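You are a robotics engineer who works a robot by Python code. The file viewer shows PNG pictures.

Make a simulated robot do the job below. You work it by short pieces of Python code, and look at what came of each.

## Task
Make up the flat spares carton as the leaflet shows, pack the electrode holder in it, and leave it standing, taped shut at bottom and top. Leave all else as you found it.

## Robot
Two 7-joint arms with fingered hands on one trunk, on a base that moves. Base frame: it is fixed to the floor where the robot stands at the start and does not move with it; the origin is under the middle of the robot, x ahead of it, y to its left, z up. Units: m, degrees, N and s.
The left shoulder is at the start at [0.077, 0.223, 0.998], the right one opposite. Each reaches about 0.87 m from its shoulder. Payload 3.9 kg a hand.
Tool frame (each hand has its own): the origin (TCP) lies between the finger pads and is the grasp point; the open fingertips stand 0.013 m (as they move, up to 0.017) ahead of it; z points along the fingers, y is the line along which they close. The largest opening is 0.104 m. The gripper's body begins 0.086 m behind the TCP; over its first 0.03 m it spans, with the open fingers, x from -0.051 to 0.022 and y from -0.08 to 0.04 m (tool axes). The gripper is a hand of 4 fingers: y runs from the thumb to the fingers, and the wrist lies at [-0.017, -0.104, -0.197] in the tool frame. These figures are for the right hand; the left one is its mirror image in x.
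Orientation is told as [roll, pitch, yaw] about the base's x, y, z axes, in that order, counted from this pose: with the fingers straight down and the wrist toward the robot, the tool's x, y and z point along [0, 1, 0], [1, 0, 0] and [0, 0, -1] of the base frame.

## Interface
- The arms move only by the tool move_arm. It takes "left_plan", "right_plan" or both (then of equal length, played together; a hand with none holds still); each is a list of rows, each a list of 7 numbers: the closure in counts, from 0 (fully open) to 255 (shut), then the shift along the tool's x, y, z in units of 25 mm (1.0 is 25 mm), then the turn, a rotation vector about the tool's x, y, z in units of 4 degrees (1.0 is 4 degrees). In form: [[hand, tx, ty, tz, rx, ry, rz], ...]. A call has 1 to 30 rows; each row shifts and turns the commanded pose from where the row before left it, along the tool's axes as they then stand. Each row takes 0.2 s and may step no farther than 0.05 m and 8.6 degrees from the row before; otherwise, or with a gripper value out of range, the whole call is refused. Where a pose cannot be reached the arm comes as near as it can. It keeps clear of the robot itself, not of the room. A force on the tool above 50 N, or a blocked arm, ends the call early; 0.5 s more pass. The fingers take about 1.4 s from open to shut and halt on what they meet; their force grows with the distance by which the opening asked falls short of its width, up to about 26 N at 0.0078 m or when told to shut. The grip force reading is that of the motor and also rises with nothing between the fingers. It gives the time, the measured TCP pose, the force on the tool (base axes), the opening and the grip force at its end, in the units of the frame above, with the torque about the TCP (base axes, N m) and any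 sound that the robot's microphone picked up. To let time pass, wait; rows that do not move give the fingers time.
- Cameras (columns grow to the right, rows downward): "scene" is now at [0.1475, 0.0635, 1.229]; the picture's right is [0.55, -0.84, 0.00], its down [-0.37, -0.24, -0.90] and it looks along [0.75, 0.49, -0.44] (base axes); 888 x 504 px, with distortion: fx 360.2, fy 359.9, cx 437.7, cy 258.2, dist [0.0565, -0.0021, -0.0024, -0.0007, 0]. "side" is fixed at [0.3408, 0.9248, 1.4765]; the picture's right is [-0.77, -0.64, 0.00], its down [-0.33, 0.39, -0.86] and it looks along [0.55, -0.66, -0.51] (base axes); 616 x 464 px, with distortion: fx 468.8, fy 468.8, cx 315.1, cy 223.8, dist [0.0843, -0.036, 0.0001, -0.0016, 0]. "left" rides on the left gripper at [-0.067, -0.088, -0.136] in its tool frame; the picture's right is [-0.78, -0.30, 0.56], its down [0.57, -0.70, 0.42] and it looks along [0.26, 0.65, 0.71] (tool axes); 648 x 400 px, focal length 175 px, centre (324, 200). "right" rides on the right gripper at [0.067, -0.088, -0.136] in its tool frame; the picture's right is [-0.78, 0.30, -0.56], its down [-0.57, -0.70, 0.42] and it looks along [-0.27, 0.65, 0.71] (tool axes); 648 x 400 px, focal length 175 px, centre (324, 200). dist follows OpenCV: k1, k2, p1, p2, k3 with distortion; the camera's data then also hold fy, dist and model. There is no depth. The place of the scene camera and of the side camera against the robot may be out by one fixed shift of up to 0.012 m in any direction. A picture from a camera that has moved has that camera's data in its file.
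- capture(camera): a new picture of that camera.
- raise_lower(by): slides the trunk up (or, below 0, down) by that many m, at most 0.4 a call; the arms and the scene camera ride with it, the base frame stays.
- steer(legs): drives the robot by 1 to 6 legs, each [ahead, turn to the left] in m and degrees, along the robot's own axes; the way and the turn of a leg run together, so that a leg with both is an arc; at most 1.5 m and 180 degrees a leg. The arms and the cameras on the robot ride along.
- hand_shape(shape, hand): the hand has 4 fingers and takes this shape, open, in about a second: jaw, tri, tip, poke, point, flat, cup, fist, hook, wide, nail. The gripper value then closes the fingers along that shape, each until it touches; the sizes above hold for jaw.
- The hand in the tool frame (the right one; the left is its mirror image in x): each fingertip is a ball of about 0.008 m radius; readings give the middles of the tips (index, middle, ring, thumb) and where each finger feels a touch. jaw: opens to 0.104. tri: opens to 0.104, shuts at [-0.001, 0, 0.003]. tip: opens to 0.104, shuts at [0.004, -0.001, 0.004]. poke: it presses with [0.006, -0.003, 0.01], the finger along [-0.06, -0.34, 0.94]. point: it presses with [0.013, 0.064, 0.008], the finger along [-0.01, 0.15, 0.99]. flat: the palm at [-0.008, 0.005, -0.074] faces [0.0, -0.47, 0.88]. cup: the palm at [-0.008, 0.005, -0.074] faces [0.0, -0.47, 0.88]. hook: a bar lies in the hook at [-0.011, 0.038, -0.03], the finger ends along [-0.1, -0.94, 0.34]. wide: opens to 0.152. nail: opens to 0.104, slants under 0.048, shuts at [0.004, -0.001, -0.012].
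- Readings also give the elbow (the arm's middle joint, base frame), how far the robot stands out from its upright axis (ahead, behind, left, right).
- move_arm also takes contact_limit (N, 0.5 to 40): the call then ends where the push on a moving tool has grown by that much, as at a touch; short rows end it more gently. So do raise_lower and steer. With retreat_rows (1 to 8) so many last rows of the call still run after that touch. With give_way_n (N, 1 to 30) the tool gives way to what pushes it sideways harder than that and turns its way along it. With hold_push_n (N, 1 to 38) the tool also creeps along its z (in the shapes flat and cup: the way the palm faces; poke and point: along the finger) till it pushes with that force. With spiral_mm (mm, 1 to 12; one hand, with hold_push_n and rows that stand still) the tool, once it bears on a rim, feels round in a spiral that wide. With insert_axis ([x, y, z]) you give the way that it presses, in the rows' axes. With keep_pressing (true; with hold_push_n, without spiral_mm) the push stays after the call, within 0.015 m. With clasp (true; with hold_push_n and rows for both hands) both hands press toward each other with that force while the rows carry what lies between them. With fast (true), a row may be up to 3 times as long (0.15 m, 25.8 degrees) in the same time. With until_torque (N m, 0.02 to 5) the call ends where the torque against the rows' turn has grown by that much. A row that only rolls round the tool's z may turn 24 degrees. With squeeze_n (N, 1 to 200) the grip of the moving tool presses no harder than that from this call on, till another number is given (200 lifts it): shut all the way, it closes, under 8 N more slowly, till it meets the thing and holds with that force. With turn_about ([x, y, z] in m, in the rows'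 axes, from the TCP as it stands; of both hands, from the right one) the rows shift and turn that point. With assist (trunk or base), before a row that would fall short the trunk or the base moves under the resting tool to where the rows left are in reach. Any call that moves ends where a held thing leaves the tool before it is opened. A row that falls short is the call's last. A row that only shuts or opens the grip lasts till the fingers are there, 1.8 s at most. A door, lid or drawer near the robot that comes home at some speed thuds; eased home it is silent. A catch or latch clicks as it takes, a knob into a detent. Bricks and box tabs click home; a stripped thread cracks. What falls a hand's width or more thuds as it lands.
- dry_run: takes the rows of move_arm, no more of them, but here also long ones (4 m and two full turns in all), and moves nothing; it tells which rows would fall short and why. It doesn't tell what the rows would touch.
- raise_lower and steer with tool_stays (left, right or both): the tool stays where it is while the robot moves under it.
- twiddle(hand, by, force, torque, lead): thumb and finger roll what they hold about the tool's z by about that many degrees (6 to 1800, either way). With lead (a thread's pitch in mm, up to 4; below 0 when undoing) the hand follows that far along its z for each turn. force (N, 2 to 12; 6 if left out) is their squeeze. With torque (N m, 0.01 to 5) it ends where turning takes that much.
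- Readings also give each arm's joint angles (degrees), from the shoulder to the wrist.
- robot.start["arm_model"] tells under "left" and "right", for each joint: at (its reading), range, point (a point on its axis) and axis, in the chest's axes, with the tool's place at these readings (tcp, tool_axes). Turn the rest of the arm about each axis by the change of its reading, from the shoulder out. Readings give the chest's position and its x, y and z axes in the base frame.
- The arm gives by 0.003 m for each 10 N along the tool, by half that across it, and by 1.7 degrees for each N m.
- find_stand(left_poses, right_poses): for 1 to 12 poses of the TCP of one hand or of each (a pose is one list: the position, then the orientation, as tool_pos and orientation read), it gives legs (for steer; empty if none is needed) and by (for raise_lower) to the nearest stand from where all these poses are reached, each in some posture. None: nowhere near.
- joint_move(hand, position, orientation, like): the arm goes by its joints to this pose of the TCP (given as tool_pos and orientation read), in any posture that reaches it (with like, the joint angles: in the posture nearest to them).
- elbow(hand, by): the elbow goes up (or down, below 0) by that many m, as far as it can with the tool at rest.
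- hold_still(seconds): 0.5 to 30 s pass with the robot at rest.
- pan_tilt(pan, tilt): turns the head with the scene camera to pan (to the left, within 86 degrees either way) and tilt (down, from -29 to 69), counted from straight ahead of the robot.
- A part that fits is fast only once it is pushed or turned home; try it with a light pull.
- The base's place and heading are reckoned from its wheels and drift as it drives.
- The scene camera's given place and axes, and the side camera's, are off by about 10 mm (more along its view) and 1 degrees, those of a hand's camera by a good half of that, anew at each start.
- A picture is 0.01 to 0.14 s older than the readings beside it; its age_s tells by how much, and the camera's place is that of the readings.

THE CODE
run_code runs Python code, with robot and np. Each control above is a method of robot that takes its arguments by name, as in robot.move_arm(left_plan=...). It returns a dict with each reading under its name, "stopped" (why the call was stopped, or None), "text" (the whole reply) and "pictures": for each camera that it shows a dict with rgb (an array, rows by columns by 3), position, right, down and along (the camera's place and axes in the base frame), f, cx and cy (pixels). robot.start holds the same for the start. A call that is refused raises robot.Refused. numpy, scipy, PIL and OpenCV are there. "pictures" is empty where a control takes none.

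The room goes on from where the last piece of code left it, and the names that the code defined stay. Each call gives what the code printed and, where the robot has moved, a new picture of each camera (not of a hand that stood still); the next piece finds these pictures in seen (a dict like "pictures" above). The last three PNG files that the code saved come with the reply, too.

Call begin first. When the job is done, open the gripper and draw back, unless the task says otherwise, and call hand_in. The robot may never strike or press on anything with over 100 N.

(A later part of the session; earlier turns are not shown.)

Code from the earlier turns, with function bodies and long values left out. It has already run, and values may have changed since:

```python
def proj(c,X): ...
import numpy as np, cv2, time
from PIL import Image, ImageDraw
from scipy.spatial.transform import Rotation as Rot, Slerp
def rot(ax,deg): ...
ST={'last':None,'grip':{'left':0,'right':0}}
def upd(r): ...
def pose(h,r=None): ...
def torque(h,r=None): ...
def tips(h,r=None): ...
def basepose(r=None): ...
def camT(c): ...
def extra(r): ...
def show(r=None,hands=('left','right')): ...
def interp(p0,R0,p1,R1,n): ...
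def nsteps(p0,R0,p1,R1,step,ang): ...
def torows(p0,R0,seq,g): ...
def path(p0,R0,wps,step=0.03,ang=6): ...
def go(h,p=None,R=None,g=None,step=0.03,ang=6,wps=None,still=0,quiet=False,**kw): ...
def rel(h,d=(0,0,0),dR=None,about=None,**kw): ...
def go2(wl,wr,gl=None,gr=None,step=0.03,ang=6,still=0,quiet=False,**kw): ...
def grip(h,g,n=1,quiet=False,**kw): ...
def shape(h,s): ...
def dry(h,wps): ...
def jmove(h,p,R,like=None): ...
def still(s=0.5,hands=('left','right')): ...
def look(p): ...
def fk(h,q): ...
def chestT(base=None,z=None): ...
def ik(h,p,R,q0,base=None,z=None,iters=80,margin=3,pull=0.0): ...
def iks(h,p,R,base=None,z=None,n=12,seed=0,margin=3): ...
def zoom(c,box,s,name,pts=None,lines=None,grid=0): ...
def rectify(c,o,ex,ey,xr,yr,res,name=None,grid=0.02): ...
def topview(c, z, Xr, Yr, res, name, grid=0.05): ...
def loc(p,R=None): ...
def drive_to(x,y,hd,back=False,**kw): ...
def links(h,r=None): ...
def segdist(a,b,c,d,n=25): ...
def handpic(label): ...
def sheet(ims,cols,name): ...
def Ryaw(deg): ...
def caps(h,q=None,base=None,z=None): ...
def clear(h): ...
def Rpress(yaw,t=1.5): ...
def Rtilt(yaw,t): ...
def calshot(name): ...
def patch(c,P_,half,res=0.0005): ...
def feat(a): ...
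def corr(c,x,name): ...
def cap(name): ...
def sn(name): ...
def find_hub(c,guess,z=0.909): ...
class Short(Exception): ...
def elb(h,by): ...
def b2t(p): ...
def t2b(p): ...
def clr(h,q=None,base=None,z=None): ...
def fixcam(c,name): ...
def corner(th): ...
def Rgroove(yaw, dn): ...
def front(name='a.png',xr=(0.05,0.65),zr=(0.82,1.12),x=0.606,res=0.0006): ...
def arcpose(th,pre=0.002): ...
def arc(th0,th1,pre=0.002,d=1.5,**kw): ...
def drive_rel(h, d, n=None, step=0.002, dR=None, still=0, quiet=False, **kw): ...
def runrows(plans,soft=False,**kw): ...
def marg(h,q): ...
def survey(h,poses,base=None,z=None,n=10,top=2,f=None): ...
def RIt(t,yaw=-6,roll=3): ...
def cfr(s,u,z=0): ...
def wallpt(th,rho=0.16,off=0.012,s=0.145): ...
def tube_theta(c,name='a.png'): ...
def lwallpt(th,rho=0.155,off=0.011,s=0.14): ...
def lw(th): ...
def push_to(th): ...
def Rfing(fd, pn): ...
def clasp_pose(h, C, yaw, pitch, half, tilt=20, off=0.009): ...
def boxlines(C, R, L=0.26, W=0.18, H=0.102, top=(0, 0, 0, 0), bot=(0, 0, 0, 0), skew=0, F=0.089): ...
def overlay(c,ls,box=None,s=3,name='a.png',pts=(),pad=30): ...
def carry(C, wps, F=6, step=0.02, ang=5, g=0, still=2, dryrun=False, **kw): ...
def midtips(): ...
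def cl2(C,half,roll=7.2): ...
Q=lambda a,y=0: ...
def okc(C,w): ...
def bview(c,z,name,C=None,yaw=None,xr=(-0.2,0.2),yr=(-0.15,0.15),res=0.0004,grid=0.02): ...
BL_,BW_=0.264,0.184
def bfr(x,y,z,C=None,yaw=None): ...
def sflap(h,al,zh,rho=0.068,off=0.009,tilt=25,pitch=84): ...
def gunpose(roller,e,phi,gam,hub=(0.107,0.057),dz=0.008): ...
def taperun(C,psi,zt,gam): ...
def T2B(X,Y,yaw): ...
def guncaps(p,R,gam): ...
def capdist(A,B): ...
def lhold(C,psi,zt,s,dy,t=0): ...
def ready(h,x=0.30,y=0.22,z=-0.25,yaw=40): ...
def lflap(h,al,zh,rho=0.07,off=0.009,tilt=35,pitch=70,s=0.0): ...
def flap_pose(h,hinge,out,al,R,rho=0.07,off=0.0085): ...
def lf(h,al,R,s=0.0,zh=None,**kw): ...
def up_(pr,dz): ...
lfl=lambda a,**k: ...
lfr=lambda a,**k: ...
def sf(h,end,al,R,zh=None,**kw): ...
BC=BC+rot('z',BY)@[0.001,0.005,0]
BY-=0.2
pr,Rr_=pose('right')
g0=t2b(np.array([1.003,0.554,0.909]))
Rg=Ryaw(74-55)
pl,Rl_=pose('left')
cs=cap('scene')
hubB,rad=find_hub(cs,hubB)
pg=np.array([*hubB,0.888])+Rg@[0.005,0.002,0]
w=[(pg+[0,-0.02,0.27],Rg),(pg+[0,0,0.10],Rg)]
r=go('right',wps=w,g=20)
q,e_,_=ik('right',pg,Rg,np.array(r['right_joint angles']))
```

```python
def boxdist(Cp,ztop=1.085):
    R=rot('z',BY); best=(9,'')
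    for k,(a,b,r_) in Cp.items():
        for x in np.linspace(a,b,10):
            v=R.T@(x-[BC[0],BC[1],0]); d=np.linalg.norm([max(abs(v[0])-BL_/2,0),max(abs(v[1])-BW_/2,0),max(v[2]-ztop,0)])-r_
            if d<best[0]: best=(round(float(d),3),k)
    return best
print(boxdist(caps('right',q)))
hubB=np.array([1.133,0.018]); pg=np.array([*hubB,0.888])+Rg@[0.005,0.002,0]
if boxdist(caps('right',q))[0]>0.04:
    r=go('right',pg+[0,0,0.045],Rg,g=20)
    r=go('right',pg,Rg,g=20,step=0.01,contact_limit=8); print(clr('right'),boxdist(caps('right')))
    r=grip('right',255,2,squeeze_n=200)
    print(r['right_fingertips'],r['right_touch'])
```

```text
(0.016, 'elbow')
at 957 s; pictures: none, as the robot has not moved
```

```python
print(links('right'),boxdist(caps('right')))
for m,q_,_ in iks('right',pg,Rg,n=14): print(round(m),q_.round(),boxdist(caps('right',q_)),clr('right',q_),caps('right',q_)['elbow'][0].round(3))
```

```text
[[ 0.5994 -0.1484  1.4181]
 [ 0.7818 -0.2595  1.2208]
 [ 1.0418 -0.0285  1.186 ]
 [ 1.0732 -0.0179  1.1422]] (0.059, 'elbow')
49 [ 32.  26. -58.  69.  16. -40.  47.] (0.017, 'elbow') ('fore', 0.076, 0.255, 'palm', 0.084) [ 0.773 -0.221  1.196]
44 [ 28.  21. -49.  68.  13. -42.  39.] (0.002, 'elbow') ('fore', 0.067, 0.255, 'palm', 0.084) [ 0.756 -0.205  1.179]
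41 [ 26.  18. -44.  67.  11. -43.  34.] (-0.004, 'elbow') ('fore', 0.062, 0.255, 'palm', 0.084) [ 0.747 -0.194  1.172]
39 [  69.   31. -106.   56. -125.   20. -119.] (0.182, 'elbow') ('cam', 0.128, 0.255, 'palm', 0.084) [ 0.877 -0.197  1.334]
30 [ 21.   7. -28.  66.   5. -45.  20.] (-0.017, 'elbow') ('fore', 0.041, 0.255, 'palm', 0.084) [ 0.723 -0.151  1.155]
22 [  78.   25. -125.   56. -122.   15. -102.] (0.217, 'elbow') ('cam', 0.128, 0.255, 'palm', 0.084) [ 0.89  -0.159  1.364]
15 [  37.   28.  -48.   59. -145.   37. -157.] (0.055, 'elbow') ('cam', 0.128, 0.255, 'palm', 0.084) [ 0.797 -0.229  1.221]
14 [ 20.  -9.  -5.  63.  -6. -46.   1.] (0.014, 'elbow') ('fore', 0.005, 0.255, 'palm', 0.084) [ 0.705 -0.083  1.155]
10 [ 20. -13.   0.  63.  -9. -46.  -4.] (0.028, 'elbow') ('fore', -0.005, 0.255, 'palm', 0.084) [ 0.704 -0.067  1.159]
6 [ 22. -17.   7.  62. -12. -45.  -8.] (0.043, 'elbow') ('fore', -0.015, 0.255, 'palm', 0.084) [ 0.704 -0.051  1.165]
5 [ 22. -18.   8.  62. -13. -45.  -9.] (0.046, 'elbow') ('fore', -0.018, 0.255, 'palm', 0.084) [ 0.704 -0.047  1.167]
3 [  80.   25. -144.   65.   -4.  -15.  153.] (0.177, 'fore') ('cam', 0.128, 0.255, 'palm', 0.084) [ 0.891 -0.161  1.368]
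at 957 s; pictures: none, as the robot has not moved
```

```python
r=elb('right',0.08); print(boxdist(caps('right')),clr('right'))
r=go('right',pg+[0,0,0.045],Rg,g=20); d=boxdist(caps('right')); print(d,clr('right'))
if d[0]>0.07:
    r=go('right',pg,Rg,g=20,step=0.01,contact_limit=8); print(clr('right'),boxdist(caps('right')))
    r=grip('right',255,2,squeeze_n=200)
    print(r['right_fingertips'],r['right_touch'])
```

```text
elbow [ 0.8291 -0.2823  1.2982] [ 51.  45. -79.  90.  28. -45.  66.] []
(0.12, 'elbow') ('fore', 0.094, 0.253, 'palm', 0.186)
R p[1.1324 0.0216 0.934 ] z[ 0.  0. -1.] y[0.95 0.32 0.  ] F[0.4 0.4 0. ] T[ 0.01  0.02 -0.02] gap 0.1417 gf 0.0 q[ 48  40 -81  80  23 -40  68]
  t 959.3 stopped: None ["right joints allow a turn about the tool's z of: [100.0, -30.0]"]
(0.087, 'elbow') ('fore', 0.091, 0.254, 'palm', 0.131)
R p[1.1351 0.0249 0.8891] z[-0. -0. -1.] y[ 0.94  0.33 -0.  ] F[ 0.  -0.8 -1.1] T[-0.01 -0.01  0.04] gap 0.1418 gf 0.0 q[ 45  33 -81  70  20 -34  68]
  t 961.6 stopped: None ['right_touch: [-, -, -, [0.0023, -0.0536, -0.0156]]', "right joints allow a turn about the tool's z of: [80.0, -30.0]"]
('fore', 0.096, 0.253, 'palm', 0.086) (0.064, 'elbow')
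R p[1.132  0.0239 0.8897] z[-0.02 -0.01 -1.  ] y[ 0.94  0.33 -0.02] F[-2.5  0.   6.3] T[-0.38  0.8   0.11] gap 0.0983 gf 25.9 q[ 46  34 -82  70  23 -35  67]
  t 964.3 stopped: None ['left_mean force: [-0.07, -0.03, -0.03]', 'right_mean force: [0.9, 0.74, 1.43]', 'right_touch: [[0.0112, 0.047, -0.0154], [-0.0103, 0.0495, 0.0038], [-0.0309, 0.0438, 0.0006], [0.0004, -0.0548, -0.0131]]', "right joints allow a turn about the tool's z of: [80.0, -30.0]"]
[[0.0129, 0.0535, 0.0032], [-0.0112, 0.055, 0.0039], [-0.0341, 0.0487, -0.0004], [-0.0002, -0.0642, -0.0003]] [[0.0112, 0.047, -0.0154], [-0.0103, 0.0495, 0.0038], [-0.0309, 0.0438, 0.0006], [0.0004, -0.0548, -0.0131]]
at 964 s; pictures: scene, right, side
```

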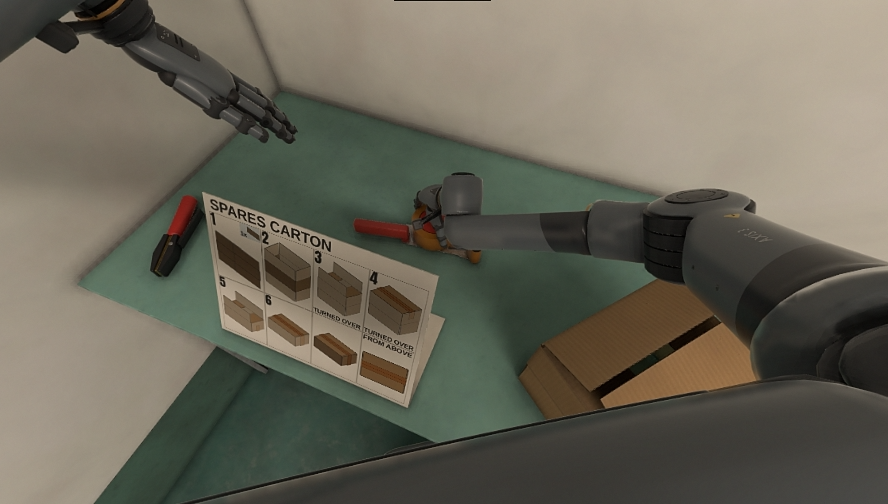

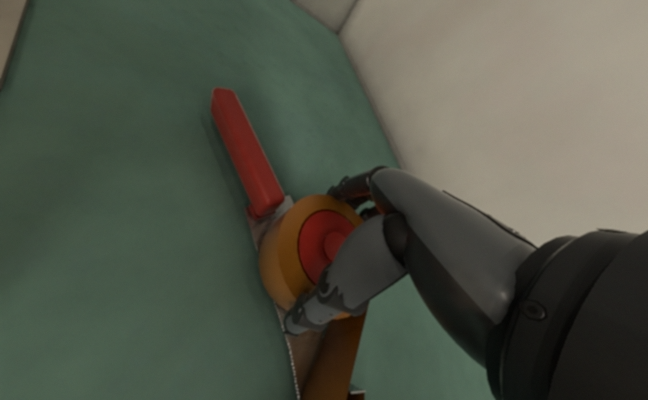

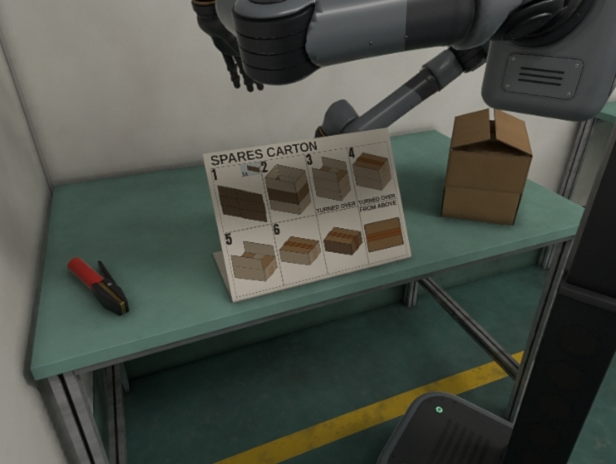

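```python
r=grip('right',255,5); GREF=cap('right'); pG,RG=pose('right'); GRASP1=(pG.copy(),RG.copy(),hubB.copy())
r=go('right',pG+[0,0,0.04],RG,g=255,step=0.008,still=3)
r=go('right',pG+[0,0,0.30],RG,g=255,step=0.025,still=3); print(r['right_touch'],clr('right'))
c2=cap('right')
Image.fromarray(np.vstack([GREF['rgb'],c2['rgb']])).resize((972,1200)).save('a.png')
```

```text
R p[1.1324 0.0241 0.8897] z[-0.02 -0.01 -1.  ] y[ 0.94  0.33 -0.02] F[-2.7 -1.4  8. ] T[-0.37  0.7   0.08] gap 0.097 gf 25.4 q[ 46  34 -82  70  23 -35  66]
  t 965.5 stopped: None ['left_mean force: [-0.1, -0.05, 0.02]', 'right_mean force: [-2.37, -0.36, 7.13]', 'right_touch: [[0.0108, 0.0473, -0.0153], [-0.0099, 0.0499, 0.0039], [-0.0306, 0.0434, 0.0003], [0.0002, -0.0548, -0.0127]]', "right joints allow a turn about the tool's z of: [80.0, -30.0]"]
R p[1.1325 0.0242 0.928 ] z[-0.  0. -1.] y[ 0.95  0.32 -0.  ] F[-0.7  0.3 -4.3] T[-0.04 -0.02  0.  ] gap 0.0978 gf 26.1 q[ 48  39 -81  79  23 -39  68]
  t 967.6 stopped: None ['left_mean force: [-0.46, -0.02, 0.11]', 'right_mean force: [-0.15, 0.01, -4.33]', 'right_touch: [[0.0104, 0.0471, -0.0151], [-0.0108, 0.0502, 0.0039], [-0.0315, 0.046, 0.0008], [-0.0002, -0.0554, -0.0109]]', "right joints allow a turn about the tool's z of: [100.0, -30.0]"]
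R p[1.1345 0.0242 1.1898] z[-0.02 -0.01 -1.  ] y[ 0.94  0.33 -0.02] F[ 0.2  0.2 -4.8] T[-0.05  0.01  0.01] gap 0.0979 gf 26.2 q[ 67  58 -70 109  53 -62  58]
  t 970.9 stopped: None ['left_mean force: [0.31, -0.25, -0.26]', 'right_mean force: [-0.21, 0.16, -3.96]', 'right_touch: [[0.0106, 0.0468, -0.0147], [-0.0113, 0.0503, 0.0035], [-0.031, 0.0457, 0.0006], [0.0001, -0.0545, -0.0099]]', "right joints allow a turn about the tool's z of: [140.0, -120.0]"]
[[0.0106, 0.0468, -0.0147], [-0.0113, 0.0503, 0.0035], [-0.031, 0.0457, 0.0006], [0.0001, -0.0545, -0.0099]] ('cam', 0.218, 0.254, 'palm', 0.385)
at 971 s; pictures: scene, right, side, a.png
```

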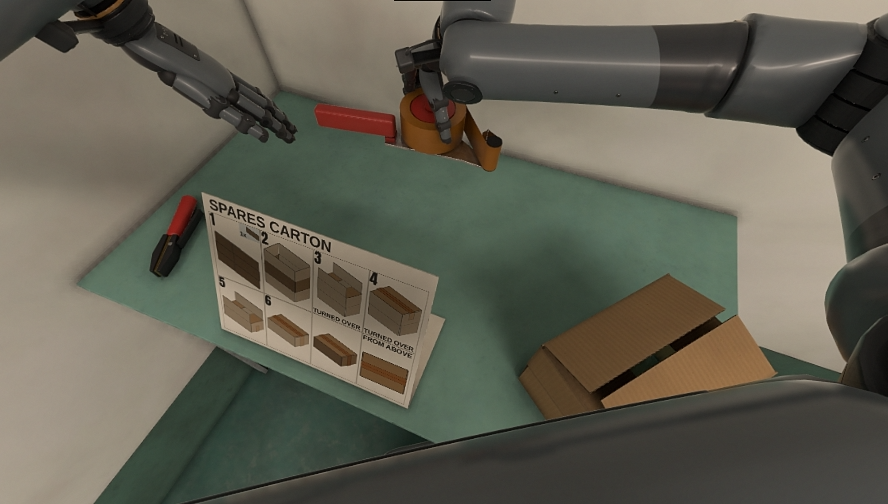

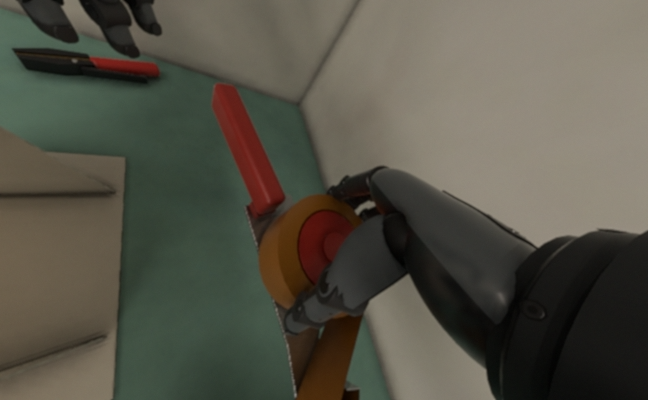

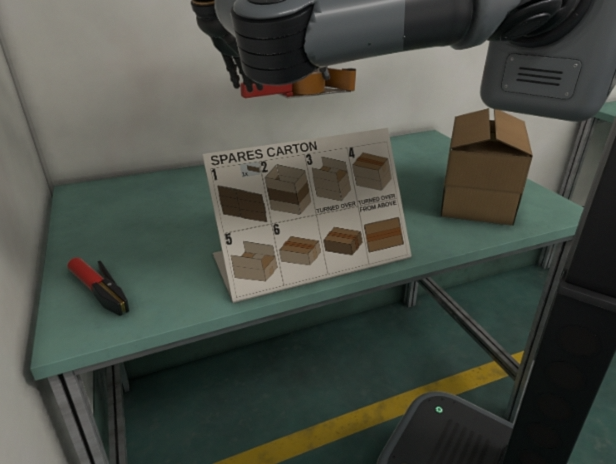

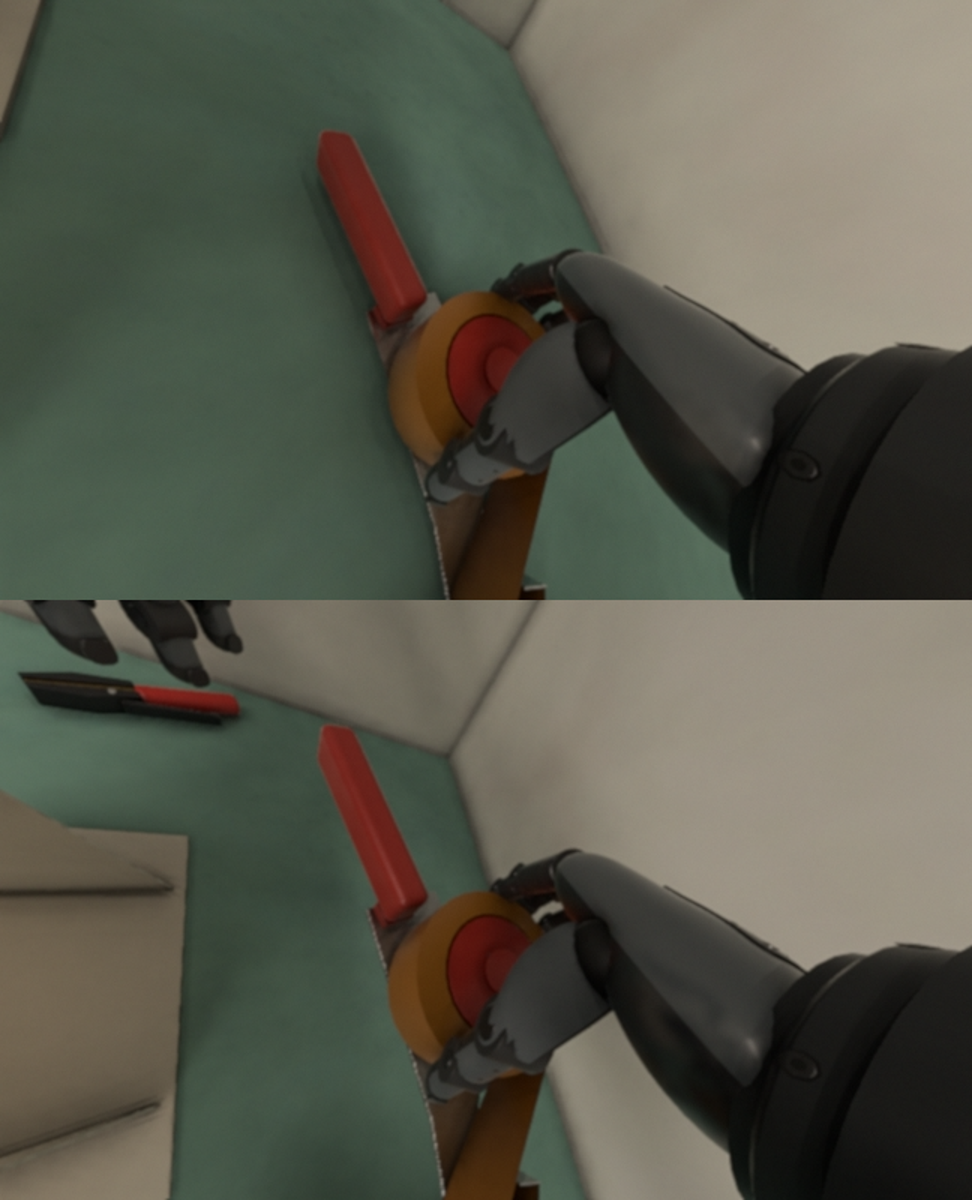

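```python
r=upd(robot.raise_lower(by=0.05)); print(r['chest position'])
drive_to(*T2B(0.31,0.11,-7),back=True)
r=ST['last']; print(r['right_touch'],r['right_finger_gap'])
look([BC[0],BC[1],1.0]); print(BC,BY,b2t(BC))
cs=cap('scene'); overlay(cs,boxlines(BC,rot('z',BY),L=BL_,W=BW_,top=(90,90,68,64),F=0.091),s=3,name='a.png',pad=50)
```

```text
[0.4987, 0.0646, 1.4631]
[[0, 28.49030481209647], [-0.20881005127390273, 0], [0, -68.29030481209648]] [  0.326   -0.0512 -34.3   ] None ['right_touch: [[0.0115, 0.0469, -0.0144], [-0.0109, 0.051, 0.004], [-0.0312, 0.0457, 0.0009], [0.0001, -0.0553, -0.0099]]']
[[0.0115, 0.0469, -0.0144], [-0.0109, 0.051, 0.004], [-0.0312, 0.0457, 0.0009], [0.0001, -0.0553, -0.0099]] 0.0979
[ 0.7409 -0.2698  0.991 ] -67.2 [0.7809 0.1096 0.991 ]
at 980 s; pictures: scene, right, left, side, a.png
```

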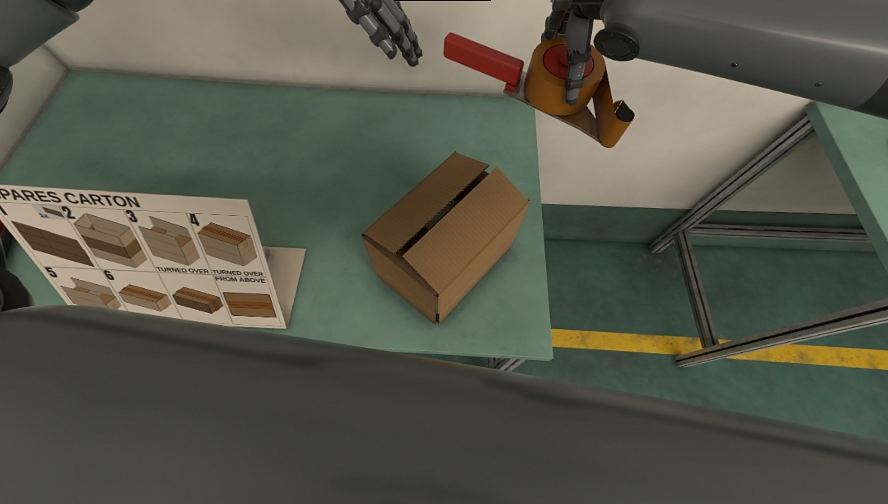

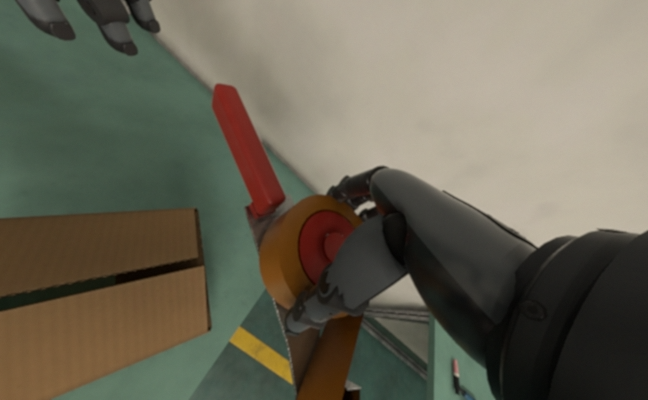

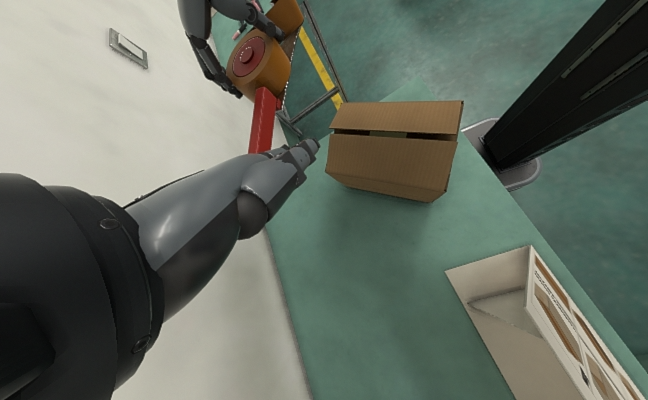

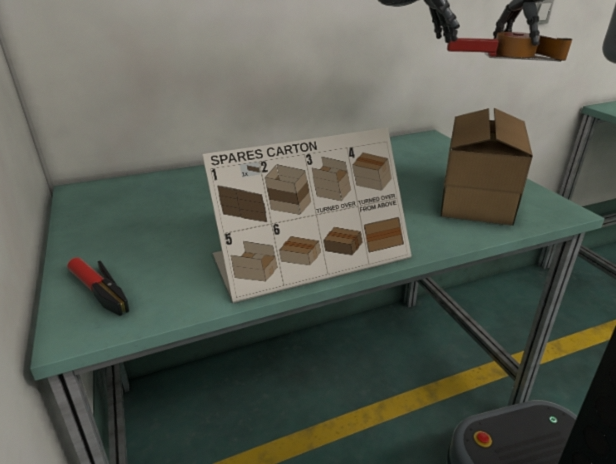

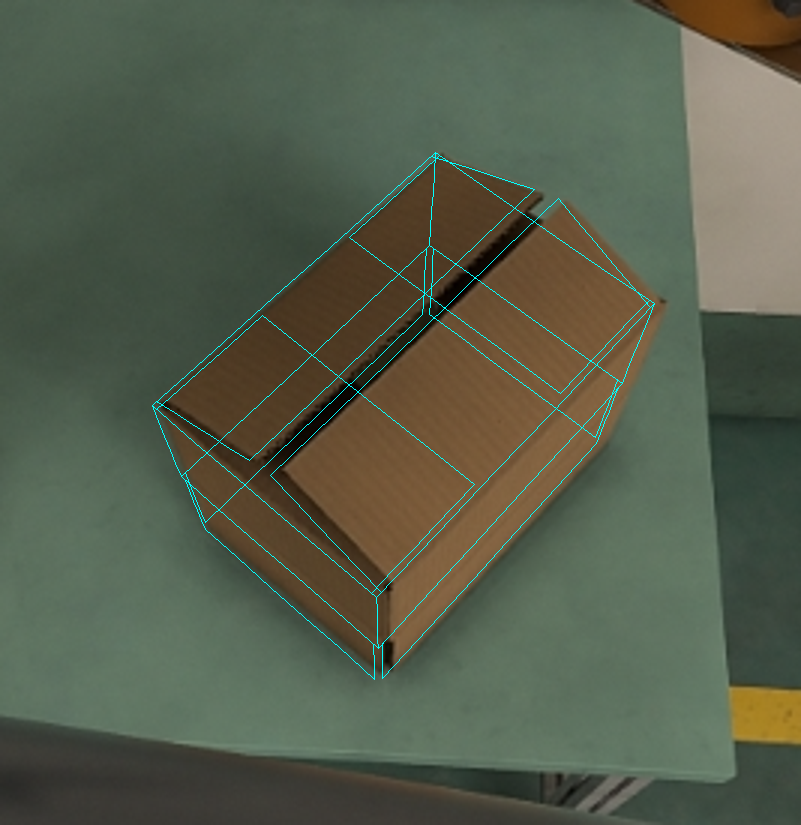

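```python
A_T=np.array([np.sin(np.radians(55)),np.cos(np.radians(55)),0]); B_T=np.array([-A_T[1],A_T[0],0])
RO_T=np.array([-0.005,-0.002,0])-0.107*A_T-0.057*B_T
def gview(c,zt,name,ar=(-0.04,0.18),br=(-0.05,0.13),res=0.00025,grid=0.01):
    p,R=pose('right'); return rectify(c,p+R@(RO_T+[0,0,zt]),R@B_T,R@A_T,br,ar,res,name,grid=grid)
pl,Rl_=pose('left'); r=go('left',pl+rot('z',basepose()[2])@[-0.05,0.14,0.02],Rl_)
# present the gun to the head camera: open side up, nose toward the robot's middle
pr,Rr_=pose('right'); HD=basepose()[2]
p1,R1=loc([0.52,-0.10,-0.17],Ryaw(10)@rot('x',-25))
print(dry('right',[(p1,R1)])); r=go('right',p1,R1,g=255)
look(p1+R1@RO_T); cs=cap('scene')
gview(cs,-0.016,'a.png'); gview(cs,0.034,'b.png')
```

```text
L p[ 0.9631 -0.0514  1.2929] z[ 0.12  0.34 -0.93] y[-0.32 -0.88 -0.36] F[ 0.6 -0.2  0.5] T[0. 0. 0.] gap 0.0 gf 0.1 q[ 43  81 -30 104 101 -90 -43]
  t 981.4 stopped: None ['right_touch: [[0.011, 0.0476, -0.0143], [-0.0121, 0.051, 0.0041], [-0.0315, 0.0452, 0.0011], [-0.0003, -0.0554, -0.0094]]', "left joints allow a turn about the tool's z of: [140.0, -200.0]"]
every row is in reach
right fingertips at the last pose, as now bent (base frame): [[0.747, -0.437, 1.313], [0.741, -0.459, 1.313], [0.725, -0.477, 1.314], [0.646, -0.406, 1.267]]
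R p[ 0.6971 -0.4269  1.2954] z[ 0.39 -0.17 -0.91] y[ 0.82 -0.37  0.42] F[ 0.7  0.4 -3.6] T[-0.02  0.01  0.01] gap 0.0976 gf 26.2 q[ 49  76 -68 143   6 -67  88]
  t 983.7 stopped: None ['right_touch: [[0.0112, 0.0461, -0.0144], [-0.0107, 0.0508, 0.0041], [-0.0308, 0.0443, 0.001], [-0.0001, -0.0552, -0.01]]', "right joints allow a turn about the tool's z of: [50.0, -60.0]"]
at 985 s; pictures: scene, right, left, side, a.png, b.png
```

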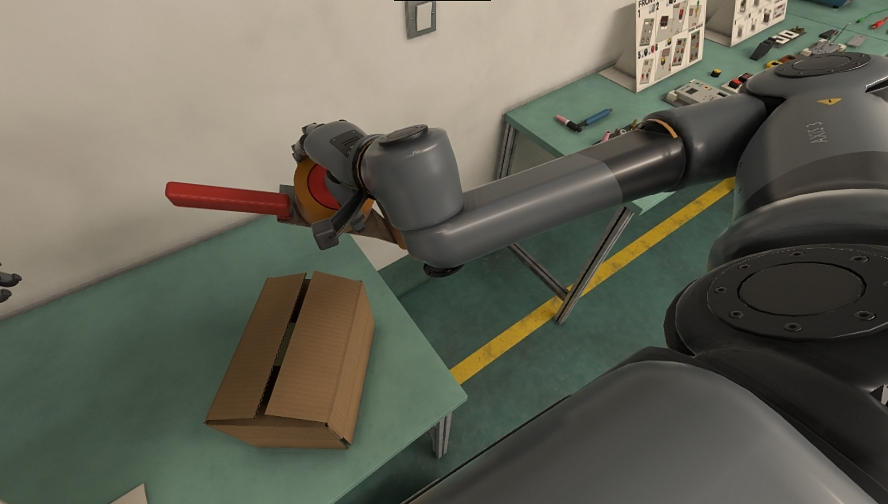

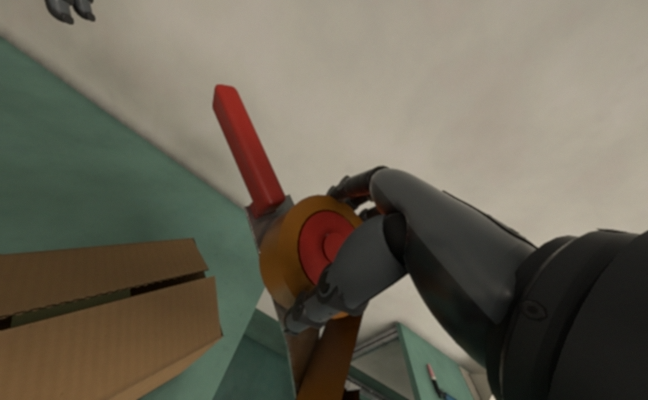

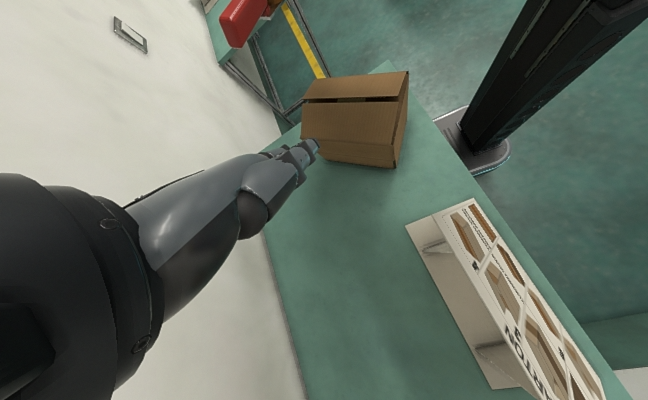

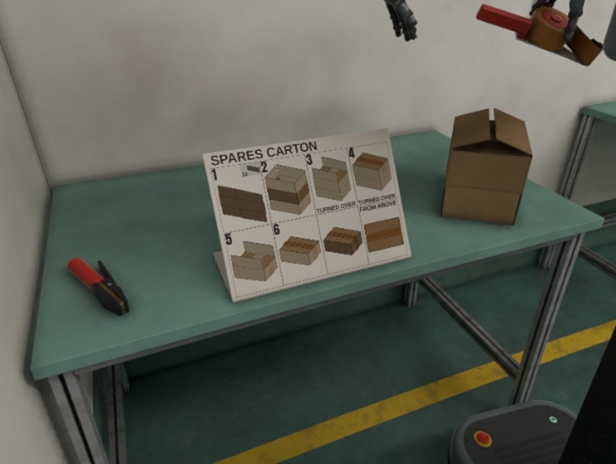

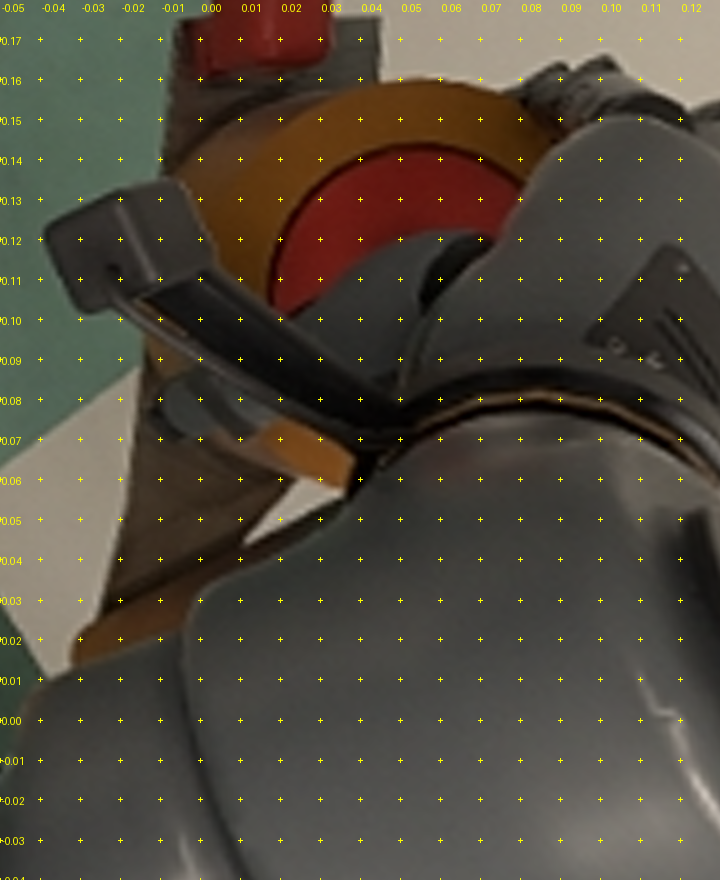

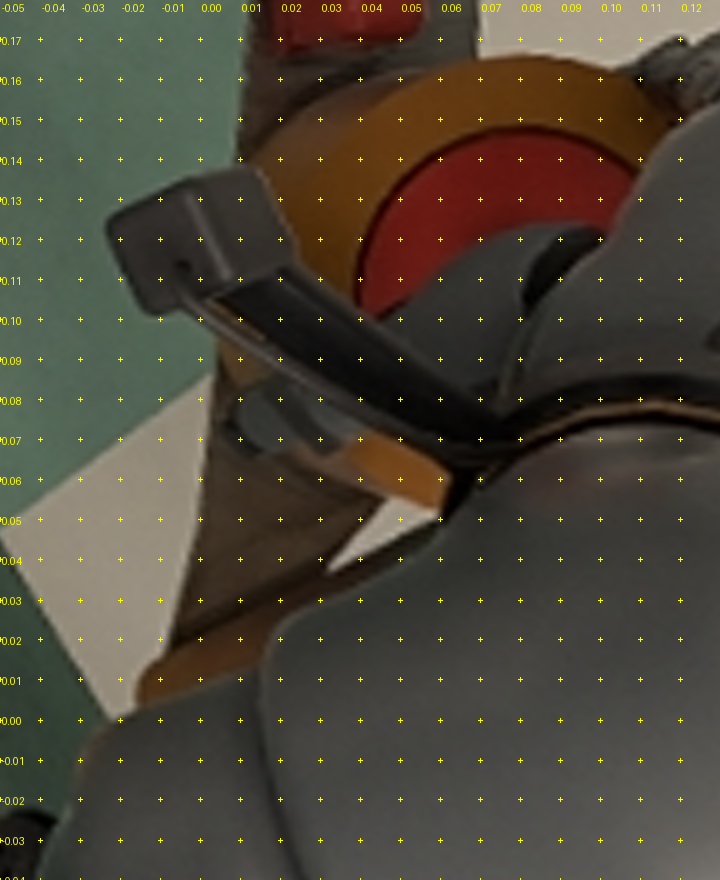

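```python
EV=lambda:rot('z',BY)@np.array([1.,0,0])
def gp(s,z,phi,y=0.0): return gunpose(bfr(s,y,z),EV(),phi,55)
p,R=pose('right'); p1,R1=gp(0.12,1.19,0)
print(np.degrees(Rot.from_matrix(R1@R.T).magnitude()))
d=dry('right',[(p1,R1)]); print(d)
full=[gp(0.20,1.12,-25),gp(0.19,0.985,-30),gp(0.145,0.985,-30),gp(0.145,1.045,-10),gp(0.132,1.056,10),gp(0,1.056,30),gp(-0.132,1.056,45),gp(-0.145,1.045,65),gp(-0.145,0.985,70),gp(-0.155,0.985,25)]
print(dry('right',[(p1,R1)]+full))
```

```text
76.43844111336324
every row is in reach
right fingertips at the last pose, as now bent (base frame): [[0.819, -0.468, 1.341], [0.826, -0.482, 1.324], [0.827, -0.491, 1.302], [0.783, -0.389, 1.265]]
every row is in reach
right fingertips at the last pose, as now bent (base frame): [[0.685, -0.148, 1.158], [0.694, -0.167, 1.15], [0.698, -0.184, 1.133], [0.664, -0.106, 1.053]]
at 985 s; pictures: scene, side
```

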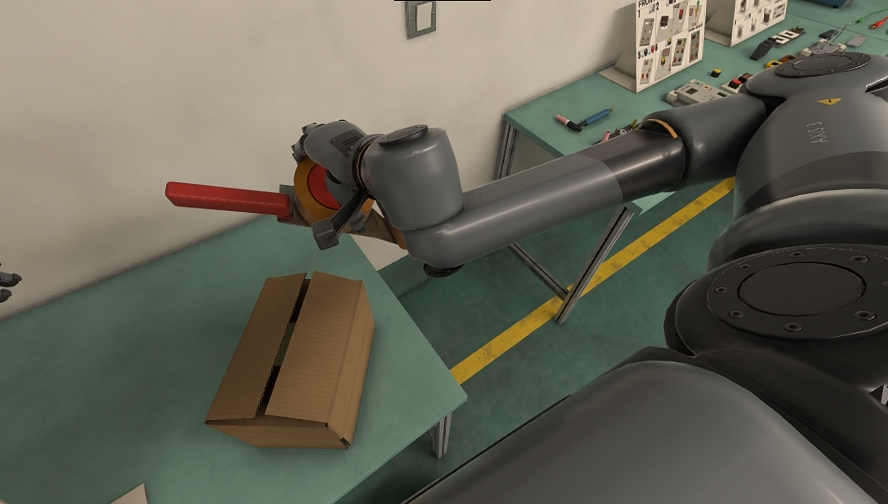

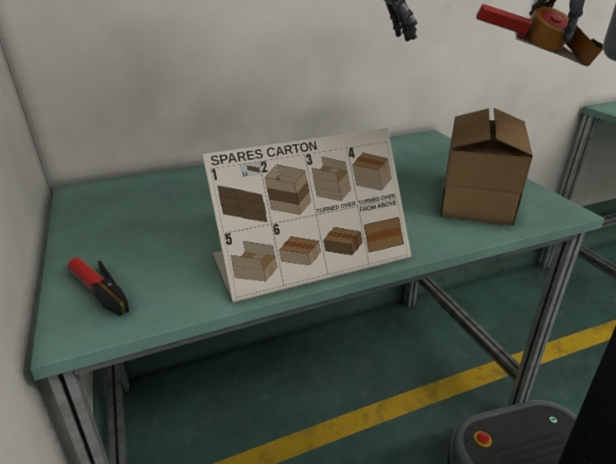

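```python
r=go('right',p1,R1,g=255,ang=5); print(r['right_touch'])
look(bfr(0.12,0,1.19))
cs=cap('scene'); cl=cap('left'); cd=cap('side')
def gunlines(p=None,R=None,ro=None):
    if p is None: p,R=pose('right')
    ro=RO_T if ro is None else ro
    T=lambda a,b,z:p+R@(ro+a*A_T+b*B_T+[0,0,z]); ls=[]
    th=np.linspace(0,2*np.pi,17)
    for z in (-0.017,0.033):
        for (a0,b0,r_) in ((0,0,0.0115),(0.107,0.057,0.0535)):
            P_=[T(a0+r_*np.cos(t),b0+r_*np.sin(t),z) for t in th]; ls+=list(zip(P_[:-1],P_[1:]))
    ls.append((T(0,0,-0.017),T(0,0,0.033))); ls.append((T(0.012,0.025,-0.017),T(0.012,0.025,0.033)))
    return ls
overlay(cs,gunlines(),s=6,name='a.png',pad=25)
print(proj(cl,[bfr(0.12,0,1.19)]))
```

```text
R p[ 0.8015 -0.4362  1.3019] z[0.92 0.39 0.  ] y[ 0.31 -0.75  0.58] F[ 0.8  0.4 -4.8] T[-0.05  0.07  0.  ] gap 0.0974 gf 26.3 q[  0  -7  -9  95 -55  22 112]
  t 989.0 stopped: None ['right_touch: [[0.0111, 0.0463, -0.0134], [-0.0103, 0.0509, 0.0039], [-0.0305, 0.0447, 0.002], [-0.0017, -0.0549, -0.0113]]', "right joints allow a turn about the tool's z of: [160.0, -10.0]"]
[[0.0111, 0.0463, -0.0134], [-0.0103, 0.0509, 0.0039], [-0.0305, 0.0447, 0.002], [-0.0017, -0.0549, -0.0113]]
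[[278.9116  68.1772]]
at 990 s; pictures: scene, right, side, a.png
```

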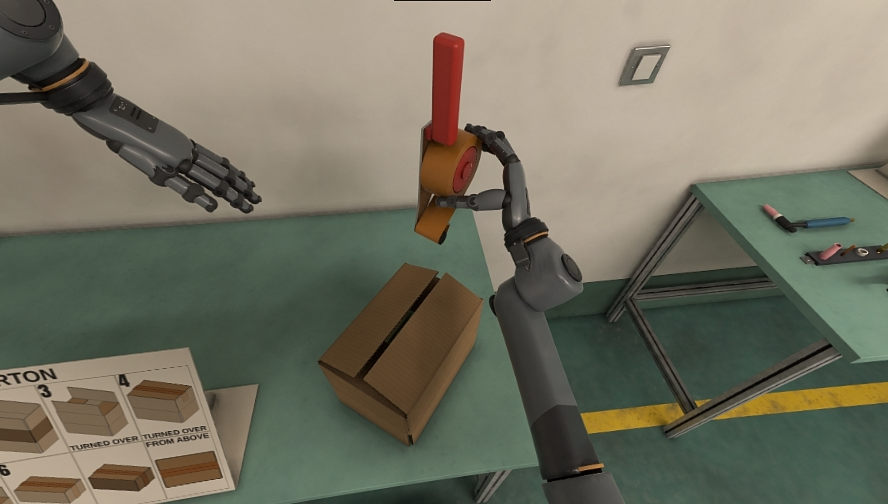

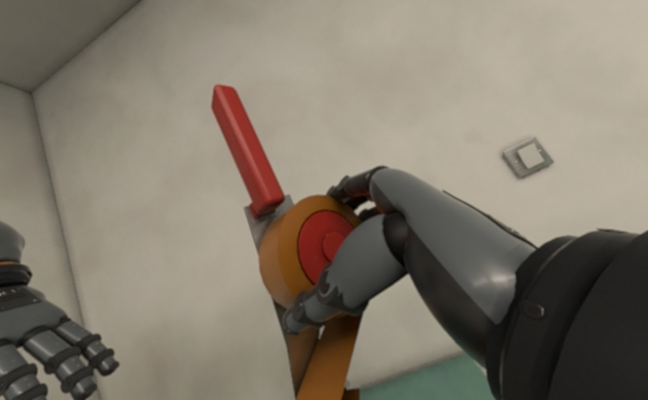

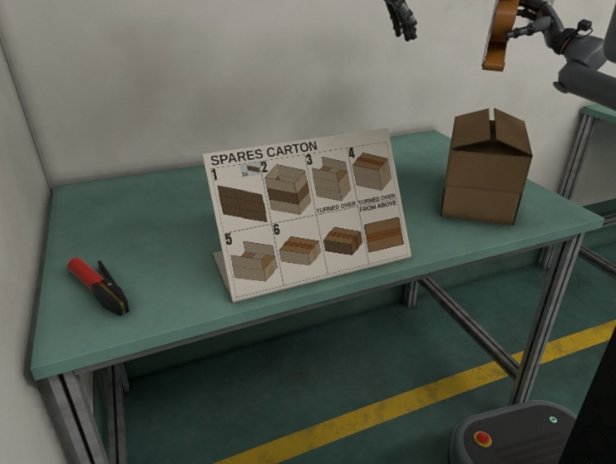

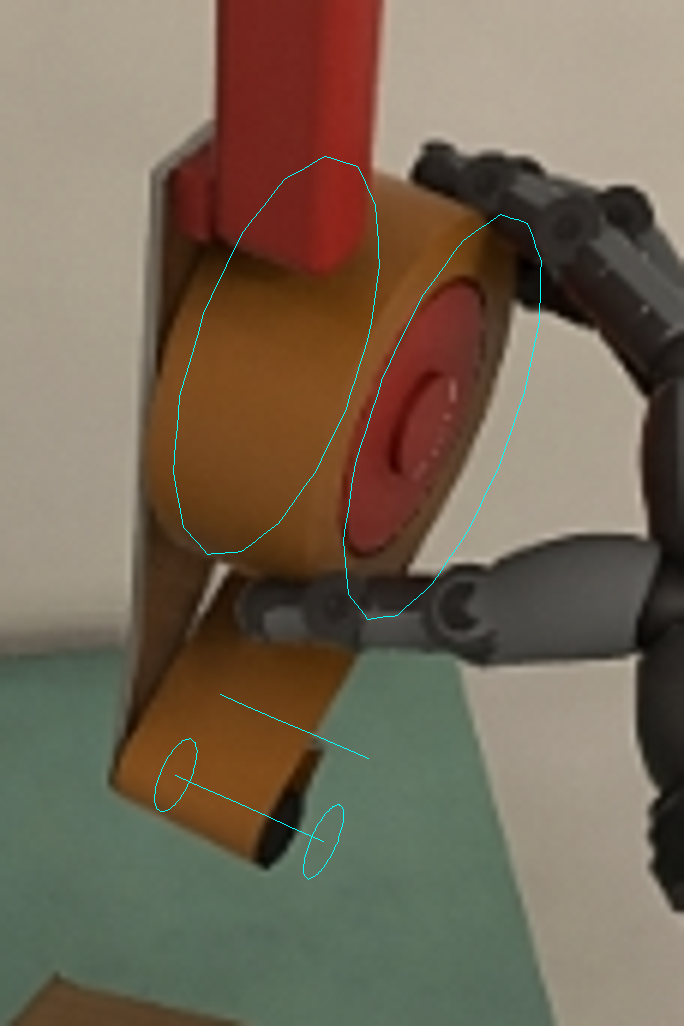

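```python
cr=cap('right')
overlay(cl,gunlines(),s=8,name='a.png',pad=22,pts=list(tips('right')))
overlay(cd,gunlines(),s=8,name='b.png',pad=22,pts=list(tips('right')))
zoom(cs,(400,110,520,260),7,'c.png',pts=list(tips('right')),grid=10)
```

```text
at 990 s; pictures: a.png, b.png, c.png
```

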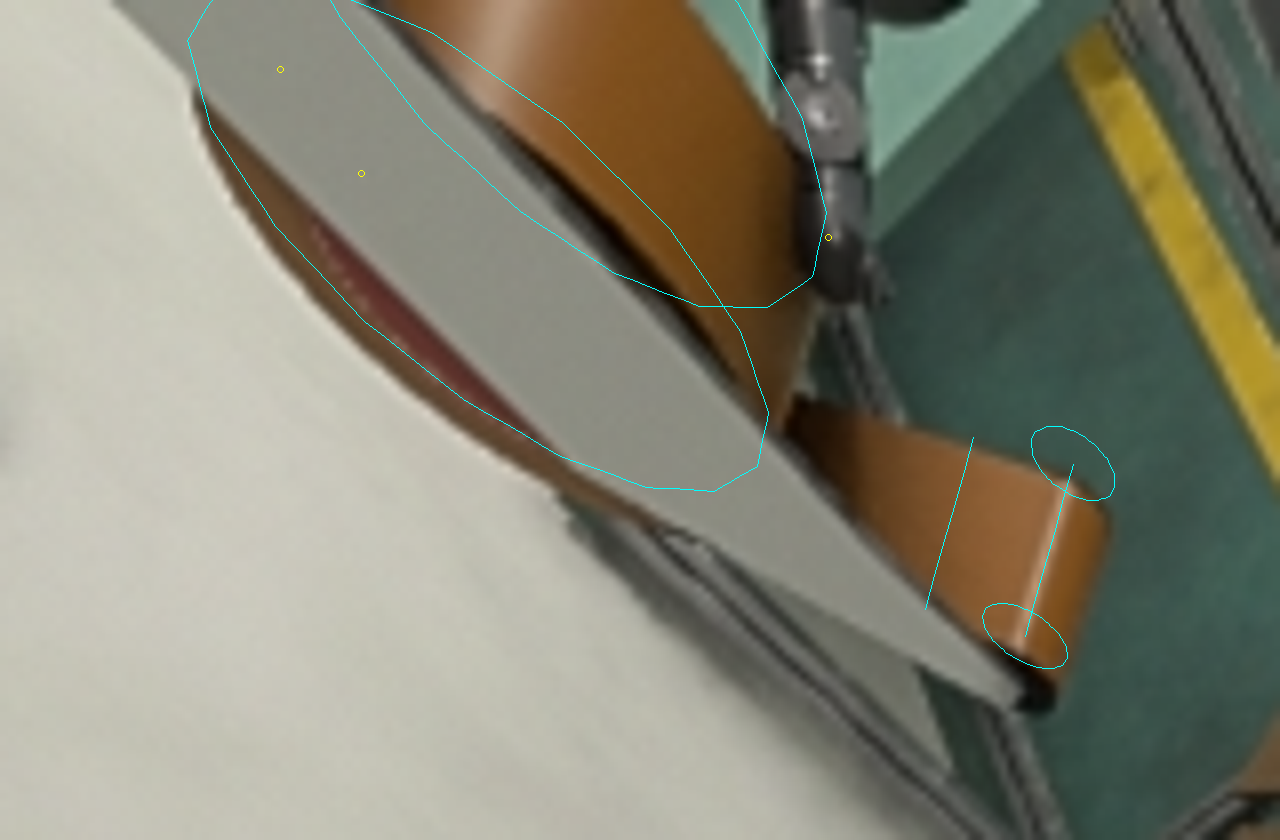

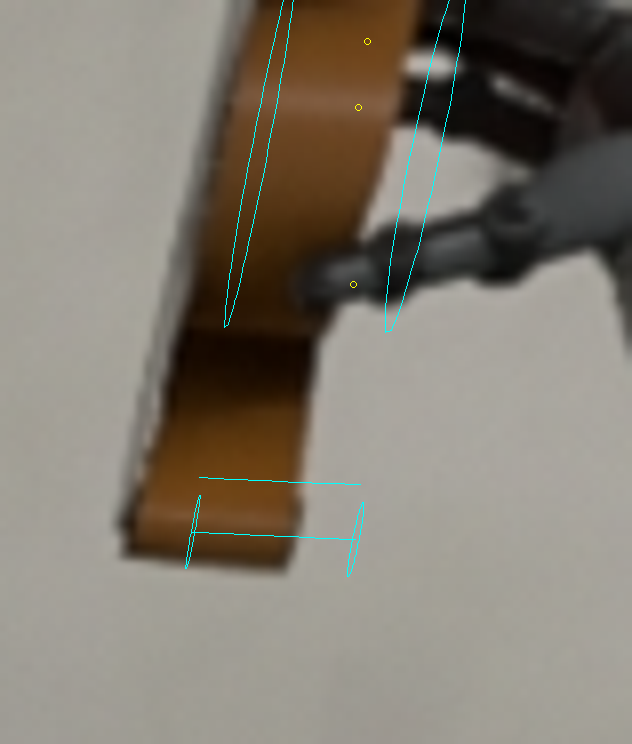

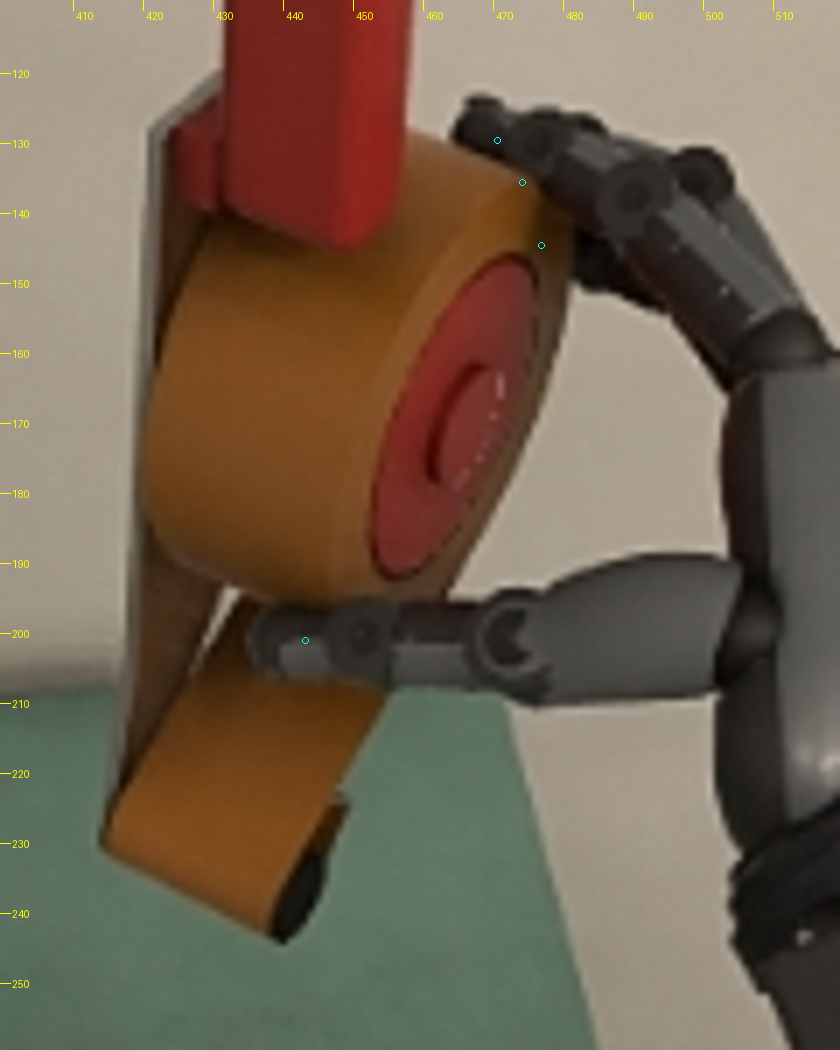

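```python
pc,Rc_=loc([0.62,-0.09,-0.215],Ryaw(14))
print(dry('right',[(pc,Rc_)])); r=go('right',pc,Rc_,g=255,ang=5)
print(min(min(a[2],b[2])-rr_ for a,b,rr_ in caps('right').values()),min(min(a[2],b[2])-rr_ for a,b,rr_ in caps('left').values()),tips('left')[:,2].min())
```

```text
every row is in reach
right fingertips at the last pose, as now bent (base frame): [[0.841, -0.482, 1.242], [0.835, -0.504, 1.242], [0.823, -0.524, 1.244], [0.729, -0.453, 1.246]]
R p[ 0.7876 -0.475   1.2468] z[-0. -0. -1.] y[ 0.94 -0.35 -0.  ] F[-0.3 -0.6 -3.4] T[-0.04  0.04  0.  ] gap 0.0974 gf 26.0 q[ 100   62 -108  113   58  -43   76]
  t 994.7 stopped: None ['right_touch: [[0.0095, 0.0487, 0.0037], [-0.0109, 0.0496, 0.0041], [-0.0305, 0.043, 0.0024], [0.0006, -0.0542, -0.0086]]', "right joints allow a turn about the tool's z of: [160.0, -30.0]"]
1.2939492134062298 1.3245679847148137 1.271794628508292
at 995 s; pictures: scene, right, side
```

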